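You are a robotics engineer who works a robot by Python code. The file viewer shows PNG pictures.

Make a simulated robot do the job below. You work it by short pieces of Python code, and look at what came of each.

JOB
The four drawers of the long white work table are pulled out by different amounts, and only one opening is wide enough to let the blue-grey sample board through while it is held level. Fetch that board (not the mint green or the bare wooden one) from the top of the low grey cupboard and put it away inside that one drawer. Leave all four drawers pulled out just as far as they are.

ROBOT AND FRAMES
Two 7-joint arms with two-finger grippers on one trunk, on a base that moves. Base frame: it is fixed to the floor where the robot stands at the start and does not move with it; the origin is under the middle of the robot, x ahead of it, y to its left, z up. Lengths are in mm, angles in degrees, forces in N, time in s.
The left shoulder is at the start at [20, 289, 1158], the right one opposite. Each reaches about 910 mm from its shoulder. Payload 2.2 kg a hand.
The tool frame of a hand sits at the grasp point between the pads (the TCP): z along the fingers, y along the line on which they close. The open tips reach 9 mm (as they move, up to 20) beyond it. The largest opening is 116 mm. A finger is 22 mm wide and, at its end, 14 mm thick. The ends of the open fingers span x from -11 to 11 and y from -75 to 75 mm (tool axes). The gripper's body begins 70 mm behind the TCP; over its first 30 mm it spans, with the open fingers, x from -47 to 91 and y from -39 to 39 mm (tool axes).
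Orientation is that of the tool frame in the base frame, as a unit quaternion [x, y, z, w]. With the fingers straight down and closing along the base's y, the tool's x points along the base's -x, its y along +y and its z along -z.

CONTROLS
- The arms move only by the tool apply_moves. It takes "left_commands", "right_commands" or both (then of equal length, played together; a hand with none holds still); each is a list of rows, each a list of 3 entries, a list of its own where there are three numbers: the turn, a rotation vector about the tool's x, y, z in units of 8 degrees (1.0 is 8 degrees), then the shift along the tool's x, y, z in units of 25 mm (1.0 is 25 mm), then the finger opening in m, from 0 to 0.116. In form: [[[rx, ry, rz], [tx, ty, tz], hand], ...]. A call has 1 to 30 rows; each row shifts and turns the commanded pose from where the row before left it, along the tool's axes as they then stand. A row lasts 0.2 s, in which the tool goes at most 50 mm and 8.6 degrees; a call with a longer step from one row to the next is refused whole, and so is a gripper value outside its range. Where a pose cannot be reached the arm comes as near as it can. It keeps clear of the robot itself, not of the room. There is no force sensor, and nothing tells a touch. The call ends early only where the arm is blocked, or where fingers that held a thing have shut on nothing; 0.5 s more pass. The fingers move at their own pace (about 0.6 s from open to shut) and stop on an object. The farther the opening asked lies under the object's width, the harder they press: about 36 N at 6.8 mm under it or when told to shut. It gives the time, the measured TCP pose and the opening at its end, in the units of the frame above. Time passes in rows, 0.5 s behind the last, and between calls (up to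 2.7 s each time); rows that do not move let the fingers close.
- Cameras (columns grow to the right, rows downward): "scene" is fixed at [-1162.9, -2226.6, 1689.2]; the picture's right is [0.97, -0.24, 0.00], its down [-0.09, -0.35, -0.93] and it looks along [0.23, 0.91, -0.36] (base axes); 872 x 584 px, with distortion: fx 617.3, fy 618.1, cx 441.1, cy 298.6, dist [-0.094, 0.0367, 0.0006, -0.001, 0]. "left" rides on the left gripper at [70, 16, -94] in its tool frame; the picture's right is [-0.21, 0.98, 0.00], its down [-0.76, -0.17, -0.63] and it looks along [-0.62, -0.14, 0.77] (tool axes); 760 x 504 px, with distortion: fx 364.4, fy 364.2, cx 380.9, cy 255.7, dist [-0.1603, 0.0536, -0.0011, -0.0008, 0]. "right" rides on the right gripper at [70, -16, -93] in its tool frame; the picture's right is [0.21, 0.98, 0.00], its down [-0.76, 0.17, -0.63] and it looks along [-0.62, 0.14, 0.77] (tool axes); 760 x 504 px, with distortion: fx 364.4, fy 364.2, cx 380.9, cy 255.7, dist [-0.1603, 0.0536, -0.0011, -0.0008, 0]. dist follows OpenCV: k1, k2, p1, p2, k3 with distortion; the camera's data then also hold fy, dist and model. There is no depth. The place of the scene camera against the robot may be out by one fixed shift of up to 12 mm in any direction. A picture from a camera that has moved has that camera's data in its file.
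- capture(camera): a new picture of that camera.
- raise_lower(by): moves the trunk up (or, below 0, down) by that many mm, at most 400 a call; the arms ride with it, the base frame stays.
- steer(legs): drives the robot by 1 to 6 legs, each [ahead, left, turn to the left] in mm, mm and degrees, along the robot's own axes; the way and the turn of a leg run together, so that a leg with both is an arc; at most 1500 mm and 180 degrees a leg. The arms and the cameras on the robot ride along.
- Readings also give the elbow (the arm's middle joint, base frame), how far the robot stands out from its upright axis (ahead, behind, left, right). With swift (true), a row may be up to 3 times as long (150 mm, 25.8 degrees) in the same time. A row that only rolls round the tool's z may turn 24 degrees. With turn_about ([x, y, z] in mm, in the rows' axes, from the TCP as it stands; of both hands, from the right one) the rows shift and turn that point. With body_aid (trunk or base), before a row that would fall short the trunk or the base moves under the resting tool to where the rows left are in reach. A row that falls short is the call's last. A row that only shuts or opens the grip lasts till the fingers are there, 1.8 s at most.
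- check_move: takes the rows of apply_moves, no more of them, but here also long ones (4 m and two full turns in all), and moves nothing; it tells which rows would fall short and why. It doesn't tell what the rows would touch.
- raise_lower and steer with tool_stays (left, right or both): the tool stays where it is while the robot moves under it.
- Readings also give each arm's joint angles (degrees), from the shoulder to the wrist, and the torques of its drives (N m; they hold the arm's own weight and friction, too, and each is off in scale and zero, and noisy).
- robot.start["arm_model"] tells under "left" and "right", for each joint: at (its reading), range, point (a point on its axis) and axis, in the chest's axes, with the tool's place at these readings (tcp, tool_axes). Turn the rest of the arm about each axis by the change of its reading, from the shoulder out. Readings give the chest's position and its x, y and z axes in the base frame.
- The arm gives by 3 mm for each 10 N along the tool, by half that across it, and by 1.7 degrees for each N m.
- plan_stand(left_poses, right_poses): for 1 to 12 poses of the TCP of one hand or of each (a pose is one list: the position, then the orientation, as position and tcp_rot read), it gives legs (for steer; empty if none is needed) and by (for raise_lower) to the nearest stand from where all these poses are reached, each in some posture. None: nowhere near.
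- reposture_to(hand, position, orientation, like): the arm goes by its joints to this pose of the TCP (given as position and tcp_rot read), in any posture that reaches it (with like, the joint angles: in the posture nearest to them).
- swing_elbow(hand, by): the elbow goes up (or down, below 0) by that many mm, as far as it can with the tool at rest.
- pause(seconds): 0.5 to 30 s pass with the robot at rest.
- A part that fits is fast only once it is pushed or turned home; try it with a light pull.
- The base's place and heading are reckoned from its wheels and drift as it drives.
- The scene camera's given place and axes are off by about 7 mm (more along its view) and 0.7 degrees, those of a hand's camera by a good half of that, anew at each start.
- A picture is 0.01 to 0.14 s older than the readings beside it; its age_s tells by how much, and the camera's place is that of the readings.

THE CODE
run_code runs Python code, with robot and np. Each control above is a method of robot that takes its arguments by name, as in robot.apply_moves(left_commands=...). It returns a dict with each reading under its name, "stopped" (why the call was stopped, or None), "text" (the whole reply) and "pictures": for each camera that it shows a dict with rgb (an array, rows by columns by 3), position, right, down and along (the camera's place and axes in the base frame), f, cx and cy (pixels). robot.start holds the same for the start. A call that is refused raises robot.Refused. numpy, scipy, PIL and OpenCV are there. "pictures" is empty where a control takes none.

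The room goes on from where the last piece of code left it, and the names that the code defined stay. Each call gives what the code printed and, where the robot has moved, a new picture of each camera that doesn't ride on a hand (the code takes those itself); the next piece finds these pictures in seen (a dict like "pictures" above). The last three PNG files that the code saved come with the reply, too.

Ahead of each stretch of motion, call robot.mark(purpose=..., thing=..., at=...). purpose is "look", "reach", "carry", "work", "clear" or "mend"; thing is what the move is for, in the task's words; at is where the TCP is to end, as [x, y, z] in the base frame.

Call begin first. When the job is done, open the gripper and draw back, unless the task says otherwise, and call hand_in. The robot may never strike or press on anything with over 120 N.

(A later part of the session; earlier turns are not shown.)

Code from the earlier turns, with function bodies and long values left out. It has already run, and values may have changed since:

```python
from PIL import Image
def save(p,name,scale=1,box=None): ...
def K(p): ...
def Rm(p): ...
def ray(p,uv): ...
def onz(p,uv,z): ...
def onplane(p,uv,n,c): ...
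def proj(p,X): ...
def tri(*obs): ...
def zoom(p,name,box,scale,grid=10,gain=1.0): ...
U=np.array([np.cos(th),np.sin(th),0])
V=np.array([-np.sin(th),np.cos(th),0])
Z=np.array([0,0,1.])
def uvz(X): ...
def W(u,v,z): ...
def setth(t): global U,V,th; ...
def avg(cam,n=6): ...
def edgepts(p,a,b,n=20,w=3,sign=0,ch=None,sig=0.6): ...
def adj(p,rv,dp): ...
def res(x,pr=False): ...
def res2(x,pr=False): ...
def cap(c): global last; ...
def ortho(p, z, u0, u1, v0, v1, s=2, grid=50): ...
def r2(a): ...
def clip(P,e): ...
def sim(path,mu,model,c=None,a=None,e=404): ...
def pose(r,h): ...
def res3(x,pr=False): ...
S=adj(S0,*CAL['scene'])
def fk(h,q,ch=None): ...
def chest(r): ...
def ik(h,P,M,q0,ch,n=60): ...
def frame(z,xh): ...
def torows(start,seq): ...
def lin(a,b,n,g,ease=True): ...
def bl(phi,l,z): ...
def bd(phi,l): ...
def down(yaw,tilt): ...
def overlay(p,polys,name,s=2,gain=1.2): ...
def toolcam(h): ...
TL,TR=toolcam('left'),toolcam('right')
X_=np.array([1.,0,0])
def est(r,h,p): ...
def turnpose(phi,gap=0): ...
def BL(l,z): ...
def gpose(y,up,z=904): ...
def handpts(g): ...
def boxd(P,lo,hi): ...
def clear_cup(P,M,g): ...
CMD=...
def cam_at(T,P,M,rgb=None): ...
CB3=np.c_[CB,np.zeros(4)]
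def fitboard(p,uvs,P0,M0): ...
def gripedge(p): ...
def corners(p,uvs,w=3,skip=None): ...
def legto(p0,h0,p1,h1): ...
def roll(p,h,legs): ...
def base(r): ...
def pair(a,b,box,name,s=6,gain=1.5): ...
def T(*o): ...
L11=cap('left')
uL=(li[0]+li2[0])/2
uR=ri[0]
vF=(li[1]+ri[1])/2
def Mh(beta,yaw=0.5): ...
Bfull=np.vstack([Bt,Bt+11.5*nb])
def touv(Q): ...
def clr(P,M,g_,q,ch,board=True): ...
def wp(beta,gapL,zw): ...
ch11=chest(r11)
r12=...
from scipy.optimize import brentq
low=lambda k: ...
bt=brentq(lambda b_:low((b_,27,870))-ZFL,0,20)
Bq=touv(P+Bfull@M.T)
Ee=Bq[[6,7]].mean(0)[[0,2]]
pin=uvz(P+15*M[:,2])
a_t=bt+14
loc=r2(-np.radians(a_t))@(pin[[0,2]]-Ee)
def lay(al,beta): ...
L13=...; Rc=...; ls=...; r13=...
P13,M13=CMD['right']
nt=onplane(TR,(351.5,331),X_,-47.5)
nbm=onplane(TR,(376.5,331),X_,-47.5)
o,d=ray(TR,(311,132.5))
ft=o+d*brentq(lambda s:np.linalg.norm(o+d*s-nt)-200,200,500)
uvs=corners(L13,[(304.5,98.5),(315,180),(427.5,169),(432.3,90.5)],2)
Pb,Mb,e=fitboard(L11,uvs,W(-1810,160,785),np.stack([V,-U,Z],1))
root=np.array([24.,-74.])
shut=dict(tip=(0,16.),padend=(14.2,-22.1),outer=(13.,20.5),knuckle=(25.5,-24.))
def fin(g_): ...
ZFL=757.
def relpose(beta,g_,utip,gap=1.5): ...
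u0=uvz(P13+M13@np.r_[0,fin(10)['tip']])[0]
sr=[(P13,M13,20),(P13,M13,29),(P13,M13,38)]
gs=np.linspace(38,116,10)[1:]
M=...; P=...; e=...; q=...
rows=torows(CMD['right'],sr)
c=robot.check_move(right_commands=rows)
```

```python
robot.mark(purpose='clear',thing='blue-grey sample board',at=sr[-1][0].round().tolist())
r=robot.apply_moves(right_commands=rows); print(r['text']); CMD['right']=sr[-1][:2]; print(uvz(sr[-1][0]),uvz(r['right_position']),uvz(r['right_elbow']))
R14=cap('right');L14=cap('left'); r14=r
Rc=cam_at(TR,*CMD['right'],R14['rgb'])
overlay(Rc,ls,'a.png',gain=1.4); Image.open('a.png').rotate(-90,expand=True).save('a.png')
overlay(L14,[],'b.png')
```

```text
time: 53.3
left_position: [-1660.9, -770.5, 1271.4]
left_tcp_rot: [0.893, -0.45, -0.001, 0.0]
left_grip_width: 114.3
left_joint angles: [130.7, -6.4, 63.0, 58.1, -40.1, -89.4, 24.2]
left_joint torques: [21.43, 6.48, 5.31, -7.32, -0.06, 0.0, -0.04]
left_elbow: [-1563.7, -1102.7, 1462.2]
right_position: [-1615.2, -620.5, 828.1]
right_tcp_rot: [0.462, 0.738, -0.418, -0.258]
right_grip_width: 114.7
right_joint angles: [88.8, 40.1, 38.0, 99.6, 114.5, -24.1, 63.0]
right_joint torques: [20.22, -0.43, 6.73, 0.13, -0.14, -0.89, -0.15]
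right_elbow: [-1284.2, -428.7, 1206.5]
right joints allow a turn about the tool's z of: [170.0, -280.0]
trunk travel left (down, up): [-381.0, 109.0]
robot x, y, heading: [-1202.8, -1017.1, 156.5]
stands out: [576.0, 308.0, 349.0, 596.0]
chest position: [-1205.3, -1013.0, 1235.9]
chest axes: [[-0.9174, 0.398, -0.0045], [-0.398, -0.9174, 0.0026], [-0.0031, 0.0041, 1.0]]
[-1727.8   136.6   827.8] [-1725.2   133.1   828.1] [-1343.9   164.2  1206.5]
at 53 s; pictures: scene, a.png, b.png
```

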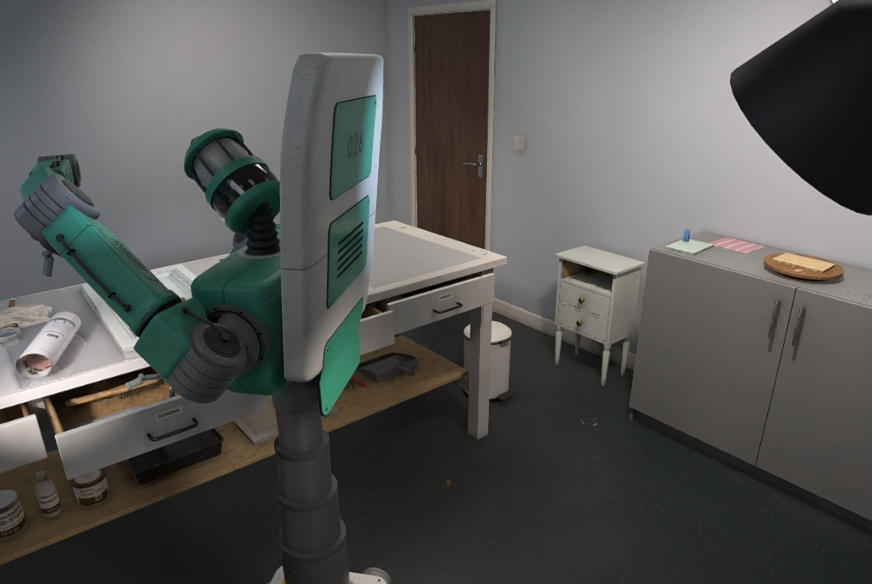

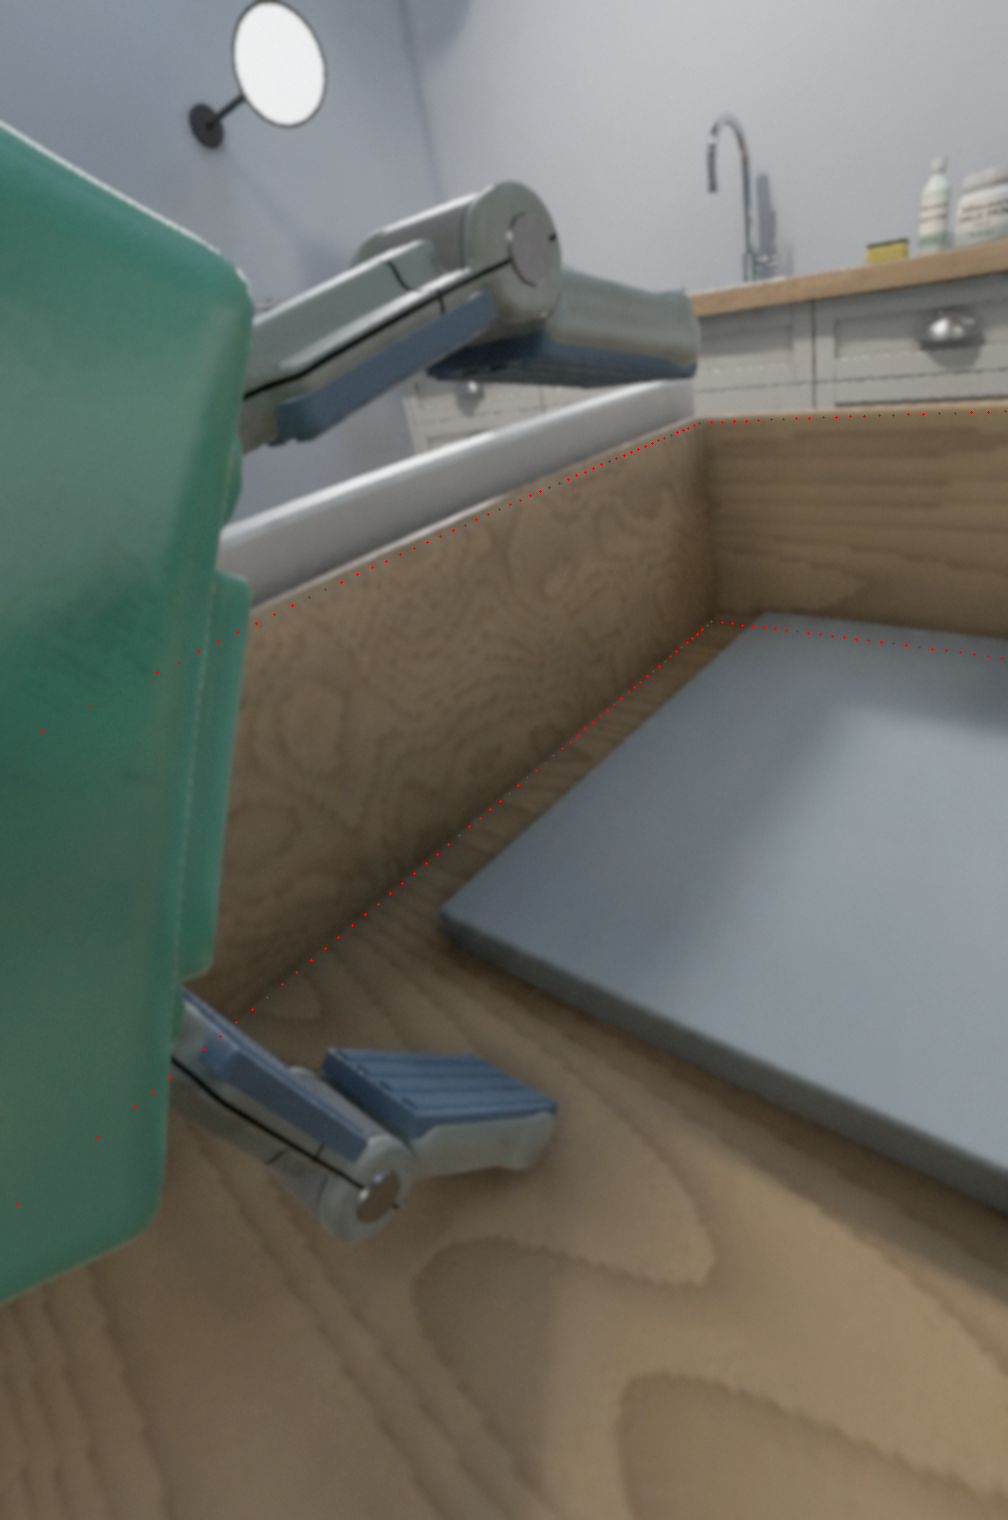

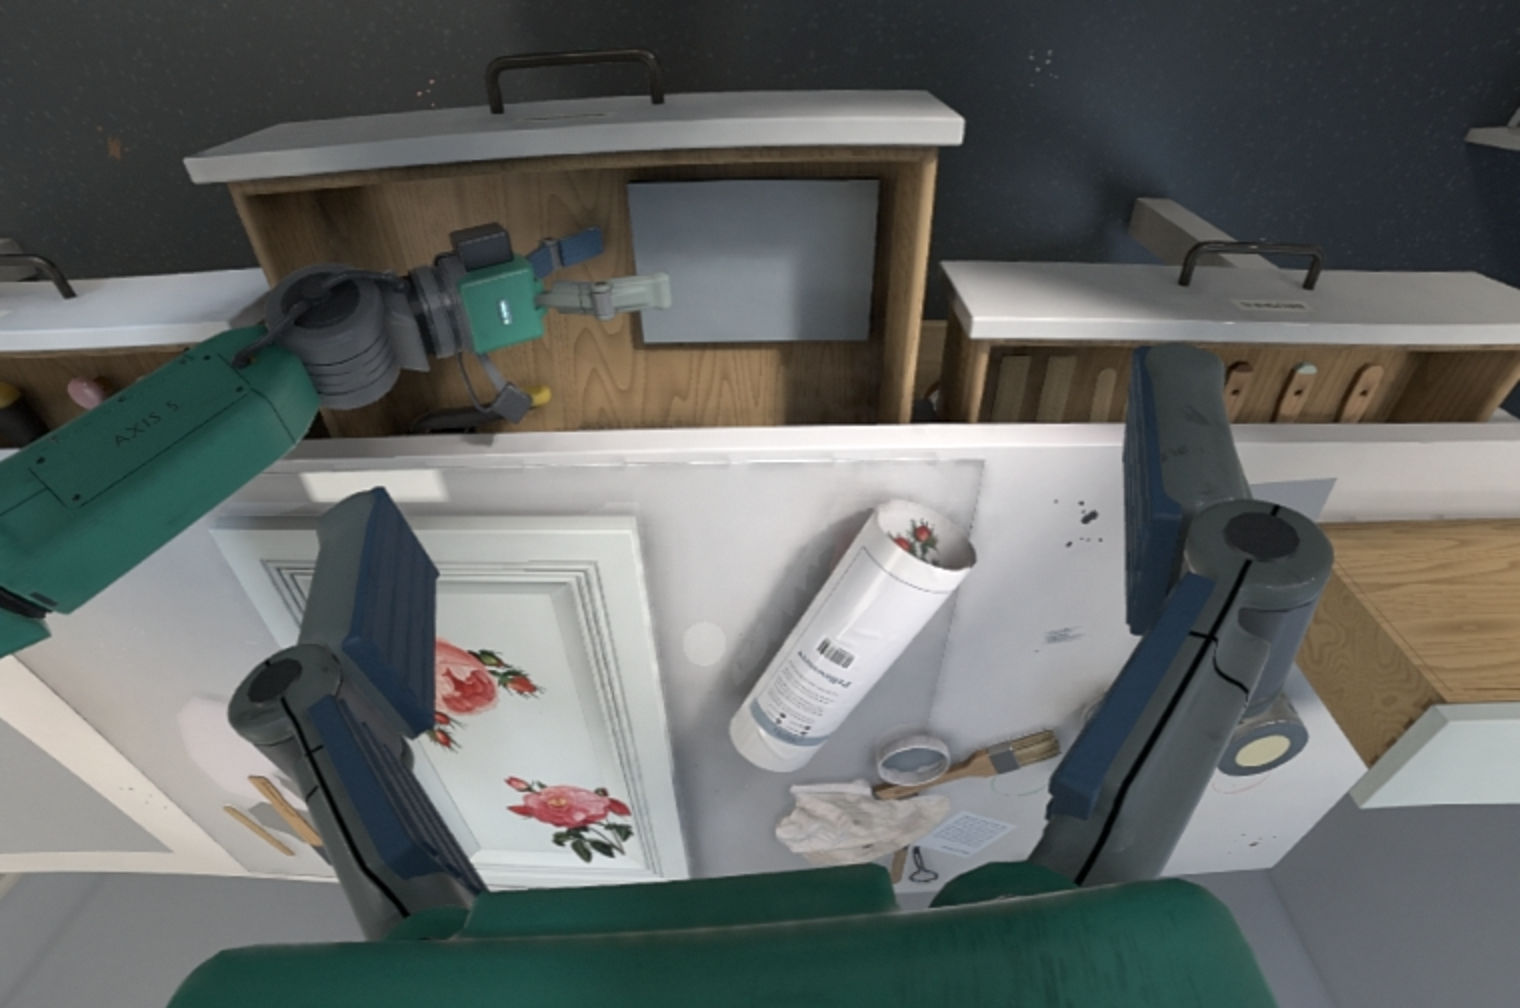

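```python
out=(W(-1690,130,1045),Mh(12))
sr=lin(CMD['right'],out,8,116); q=r14['right_joint angles']
for P,M,g_ in sr:
    q,e=ik('right',P,M,q,ch11); print(uvz(P),q.round(),clr(P,M,g_,q,ch11,False))
rows=torows(CMD['right'],sr)
c=robot.check_move(right_commands=rows); print(c['text'])
if 'every row' in c['text']:
    robot.mark(purpose='clear',thing='blue-grey sample board in the drawer',at=out[0].round().tolist())
    r=robot.apply_moves(right_commands=rows); print(r['text']); CMD['right']=out
    L15=cap('left');S15=cap('scene')
    for n,(a_,b_,sg) in dict(d1=((400,299),(480,275),1),d2=((366,316),(380,311.5),1),d3=((66,430),(160,400),1),d4=((3,422.5),(20,417),1)).items():
        print(n,(edgepts(S15,a_,b_,10,2.5,sg)-edgepts(S,a_,b_,10,2.5,sg)).mean(0).round(2).tolist())
    print('d3 left cam',(edgepts(L15,(250,78),(450,72),12,3,-1)-edgepts(L11,(250,78),(450,72),12,3,-1)).mean(0).round(2).tolist())
    uvs=corners(L15,[(313.5,92.5),(322,171),(434,170),(439,90)],2); Pb,Mb,e=fitboard(L11,uvs,W(-1830,160,767),np.stack([V,-U,Z],1)); print(touv(Pb+CB3@Mb.T),e)
    overlay(L15,[],'a.png'); pair(S,S15,(640,215,860,300),'b.png',4,1.2)
```

```text
[-1724.7   136.    846. ] [ 90.  42.  39. 101. 113. -24.  64.] {'fore': (75, 'front'), 'hand': (29, 'table'), 'board': None, 'bz': 712, 'hz': 773}
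[-1720.2   135.2   871.9] [ 92.  44.  39. 104. 112. -24.  64.] {'fore': (88, 'front'), 'hand': (30, 'table'), 'board': None, 'bz': 744, 'hz': 799}
[-1714.8   134.3   902.9] [ 95.  48.  39. 108. 111. -25.  64.] {'fore': (102, 'table'), 'hand': (43, 'table'), 'board': None, 'bz': 782, 'hz': 829}
[-1708.9   133.3   936.4] [ 98.  51.  39. 112. 110. -24.  64.] {'fore': (118, 'table'), 'hand': (65, 'boxf'), 'board': None, 'bz': 823, 'hz': 862}
[-1703.1   132.3   969.9] [101.  55.  40. 115. 108. -24.  65.] {'fore': (136, 'table'), 'hand': (79, 'boxf'), 'board': None, 'bz': 864, 'hz': 895}
[-1697.7   131.3  1000.9] [104.  58.  40. 118. 107. -23.  66.] {'fore': (153, 'table'), 'hand': (98, 'front'), 'board': None, 'bz': 903, 'hz': 926}
[-1693.2   130.6  1026.8] [106.  61.  41. 120. 105. -22.  67.] {'fore': (168, 'table'), 'hand': (116, 'front'), 'board': None, 'bz': 935, 'hz': 952}
[-1690.   130.  1045.] [108.  62.  41. 122. 104. -22.  68.] {'fore': (178, 'table'), 'hand': (131, 'front'), 'board': None, 'bz': 958, 'hz': 970}
every row is in reach
time: 55.5
left_position: [-1660.9, -770.5, 1271.4]
left_tcp_rot: [0.893, -0.45, -0.001, 0.0]
left_grip_width: 114.3
left_joint angles: [130.7, -6.3, 63.0, 58.1, -40.1, -89.4, 24.1]
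left_joint torques: [21.26, 6.84, 5.56, -7.1, -0.03, -0.02, -0.13]
left_elbow: [-1563.2, -1099.4, 1460.6]
right_position: [-1578.5, -609.9, 1044.9]
right_tcp_rot: [0.413, 0.659, -0.533, -0.334]
right_grip_width: 114.7
right_joint angles: [108.8, 62.8, 40.5, 122.9, 106.7, -21.9, 65.7]
right_joint torques: [15.3, -4.26, 8.45, 0.51, -0.36, -1.06, -0.13]
right_elbow: [-1148.7, -385.8, 1273.9]
right joints allow a turn about the tool's z of: [170.0, -280.0]
trunk travel left (down, up): [-381.0, 109.0]
robot x, y, heading: [-1202.8, -1017.1, 156.5]
stands out: [574.0, 308.0, 348.0, 689.0]
chest position: [-1205.6, -1012.2, 1236.8]
chest axes: [[-0.9174, 0.398, -0.004], [-0.398, -0.9174, 0.0031], [-0.0025, 0.0044, 1.0]]
d1 [0.0, 0.01]
d2 [0.01, 0.02]
d3 [-0.22, -0.7]
d4 [0.0, 0.01]
d3 left cam [0.01, 0.2]
[[-1726.5    90.5   765.8]
 [-1725.4   230.5   765.1]
 [-1925.4   232.    764. ]
 [-1926.5    92.    764.8]] [-0.1 -0.   0.1  0.  -0.1  0.   0.1 -0. ]
at 55 s; pictures: scene, a.png, b.png
```

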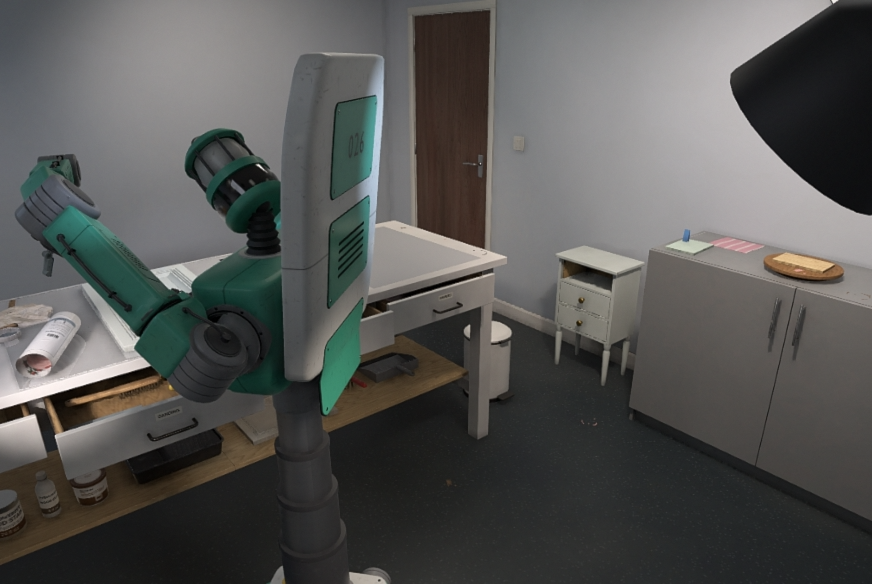

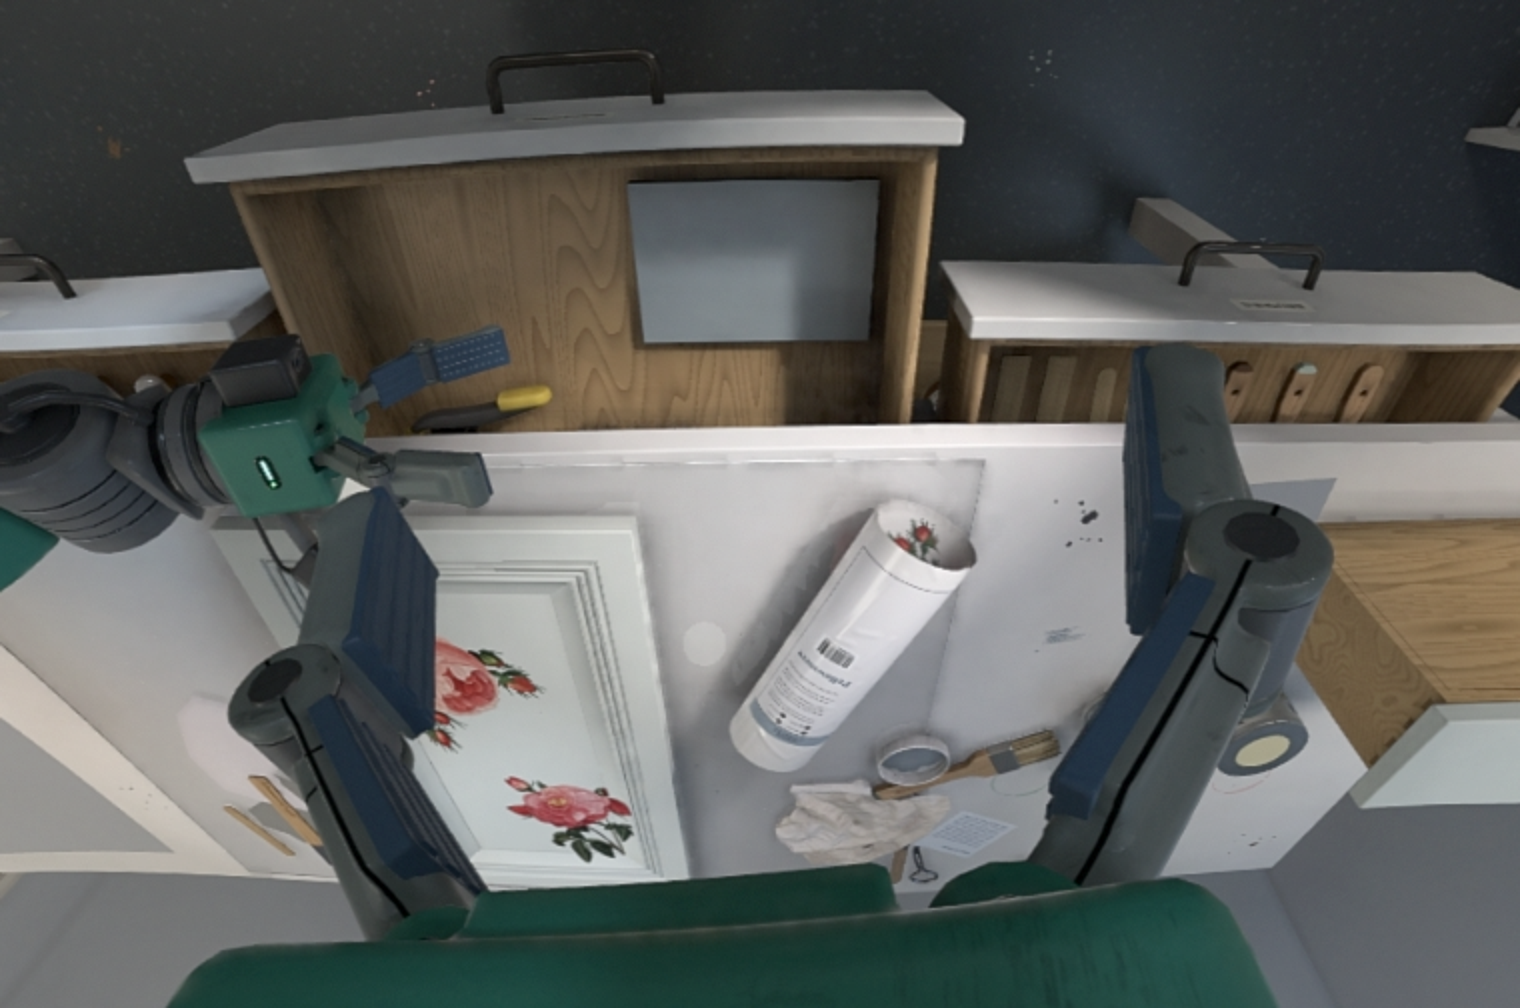

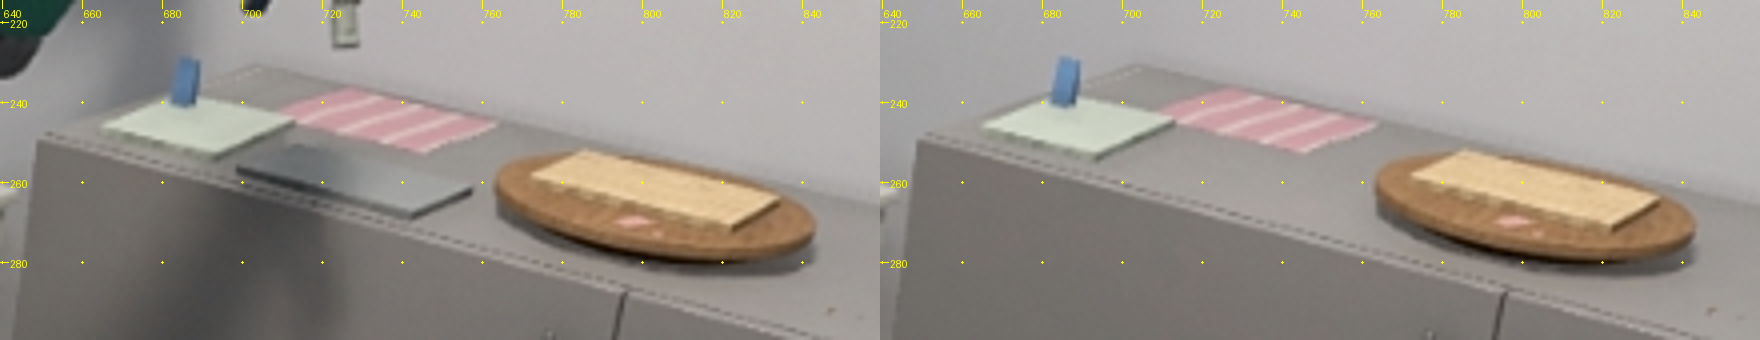

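```python
print('bottom',(edgepts(S15,(130,457),(210,428),10,2,-1)-edgepts(S,(130,457),(210,428),10,2,-1)).mean(0).round(2).tolist())
print('handle',(edgepts(S15,(158,436),(190,424.5),8,2,-1)-edgepts(S,(158,436),(190,424.5),8,2,-1)).mean(0).round(2).tolist())
pair(S,S15,(30,365,230,485),'a.png',4,1.2)
```

```text
bottom [0.01, 0.04]
handle [0.01, 0.02]
at 55 s; pictures: a.png
```

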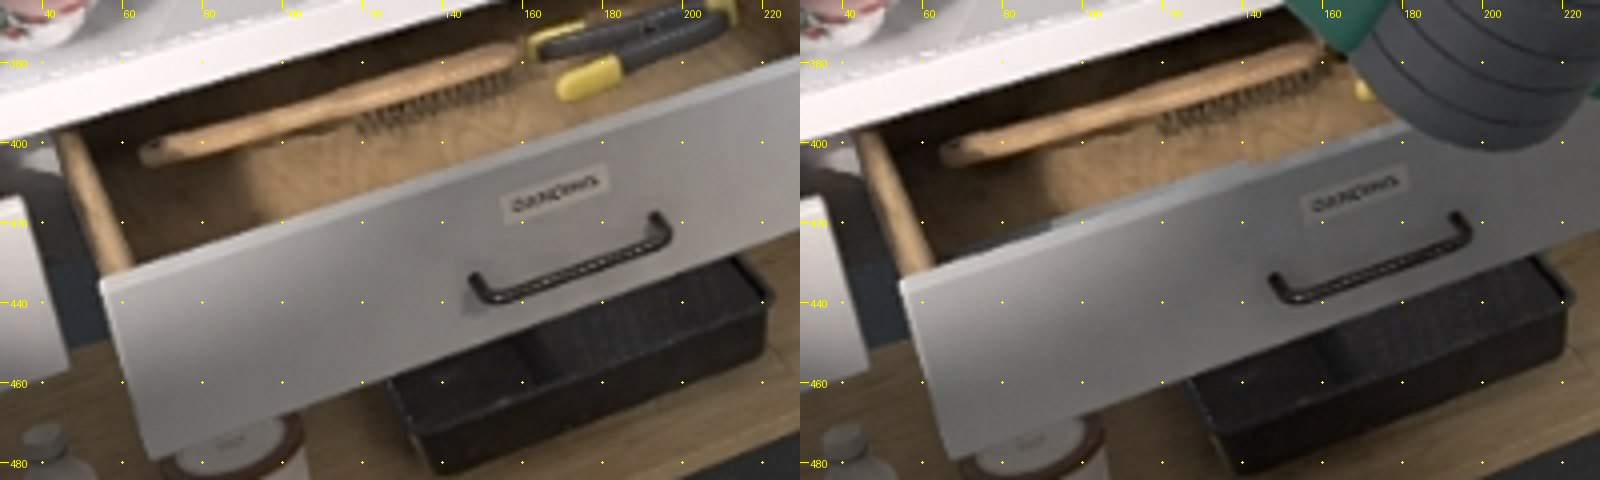

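Request:
hand_in()

```text
Handed in.
```

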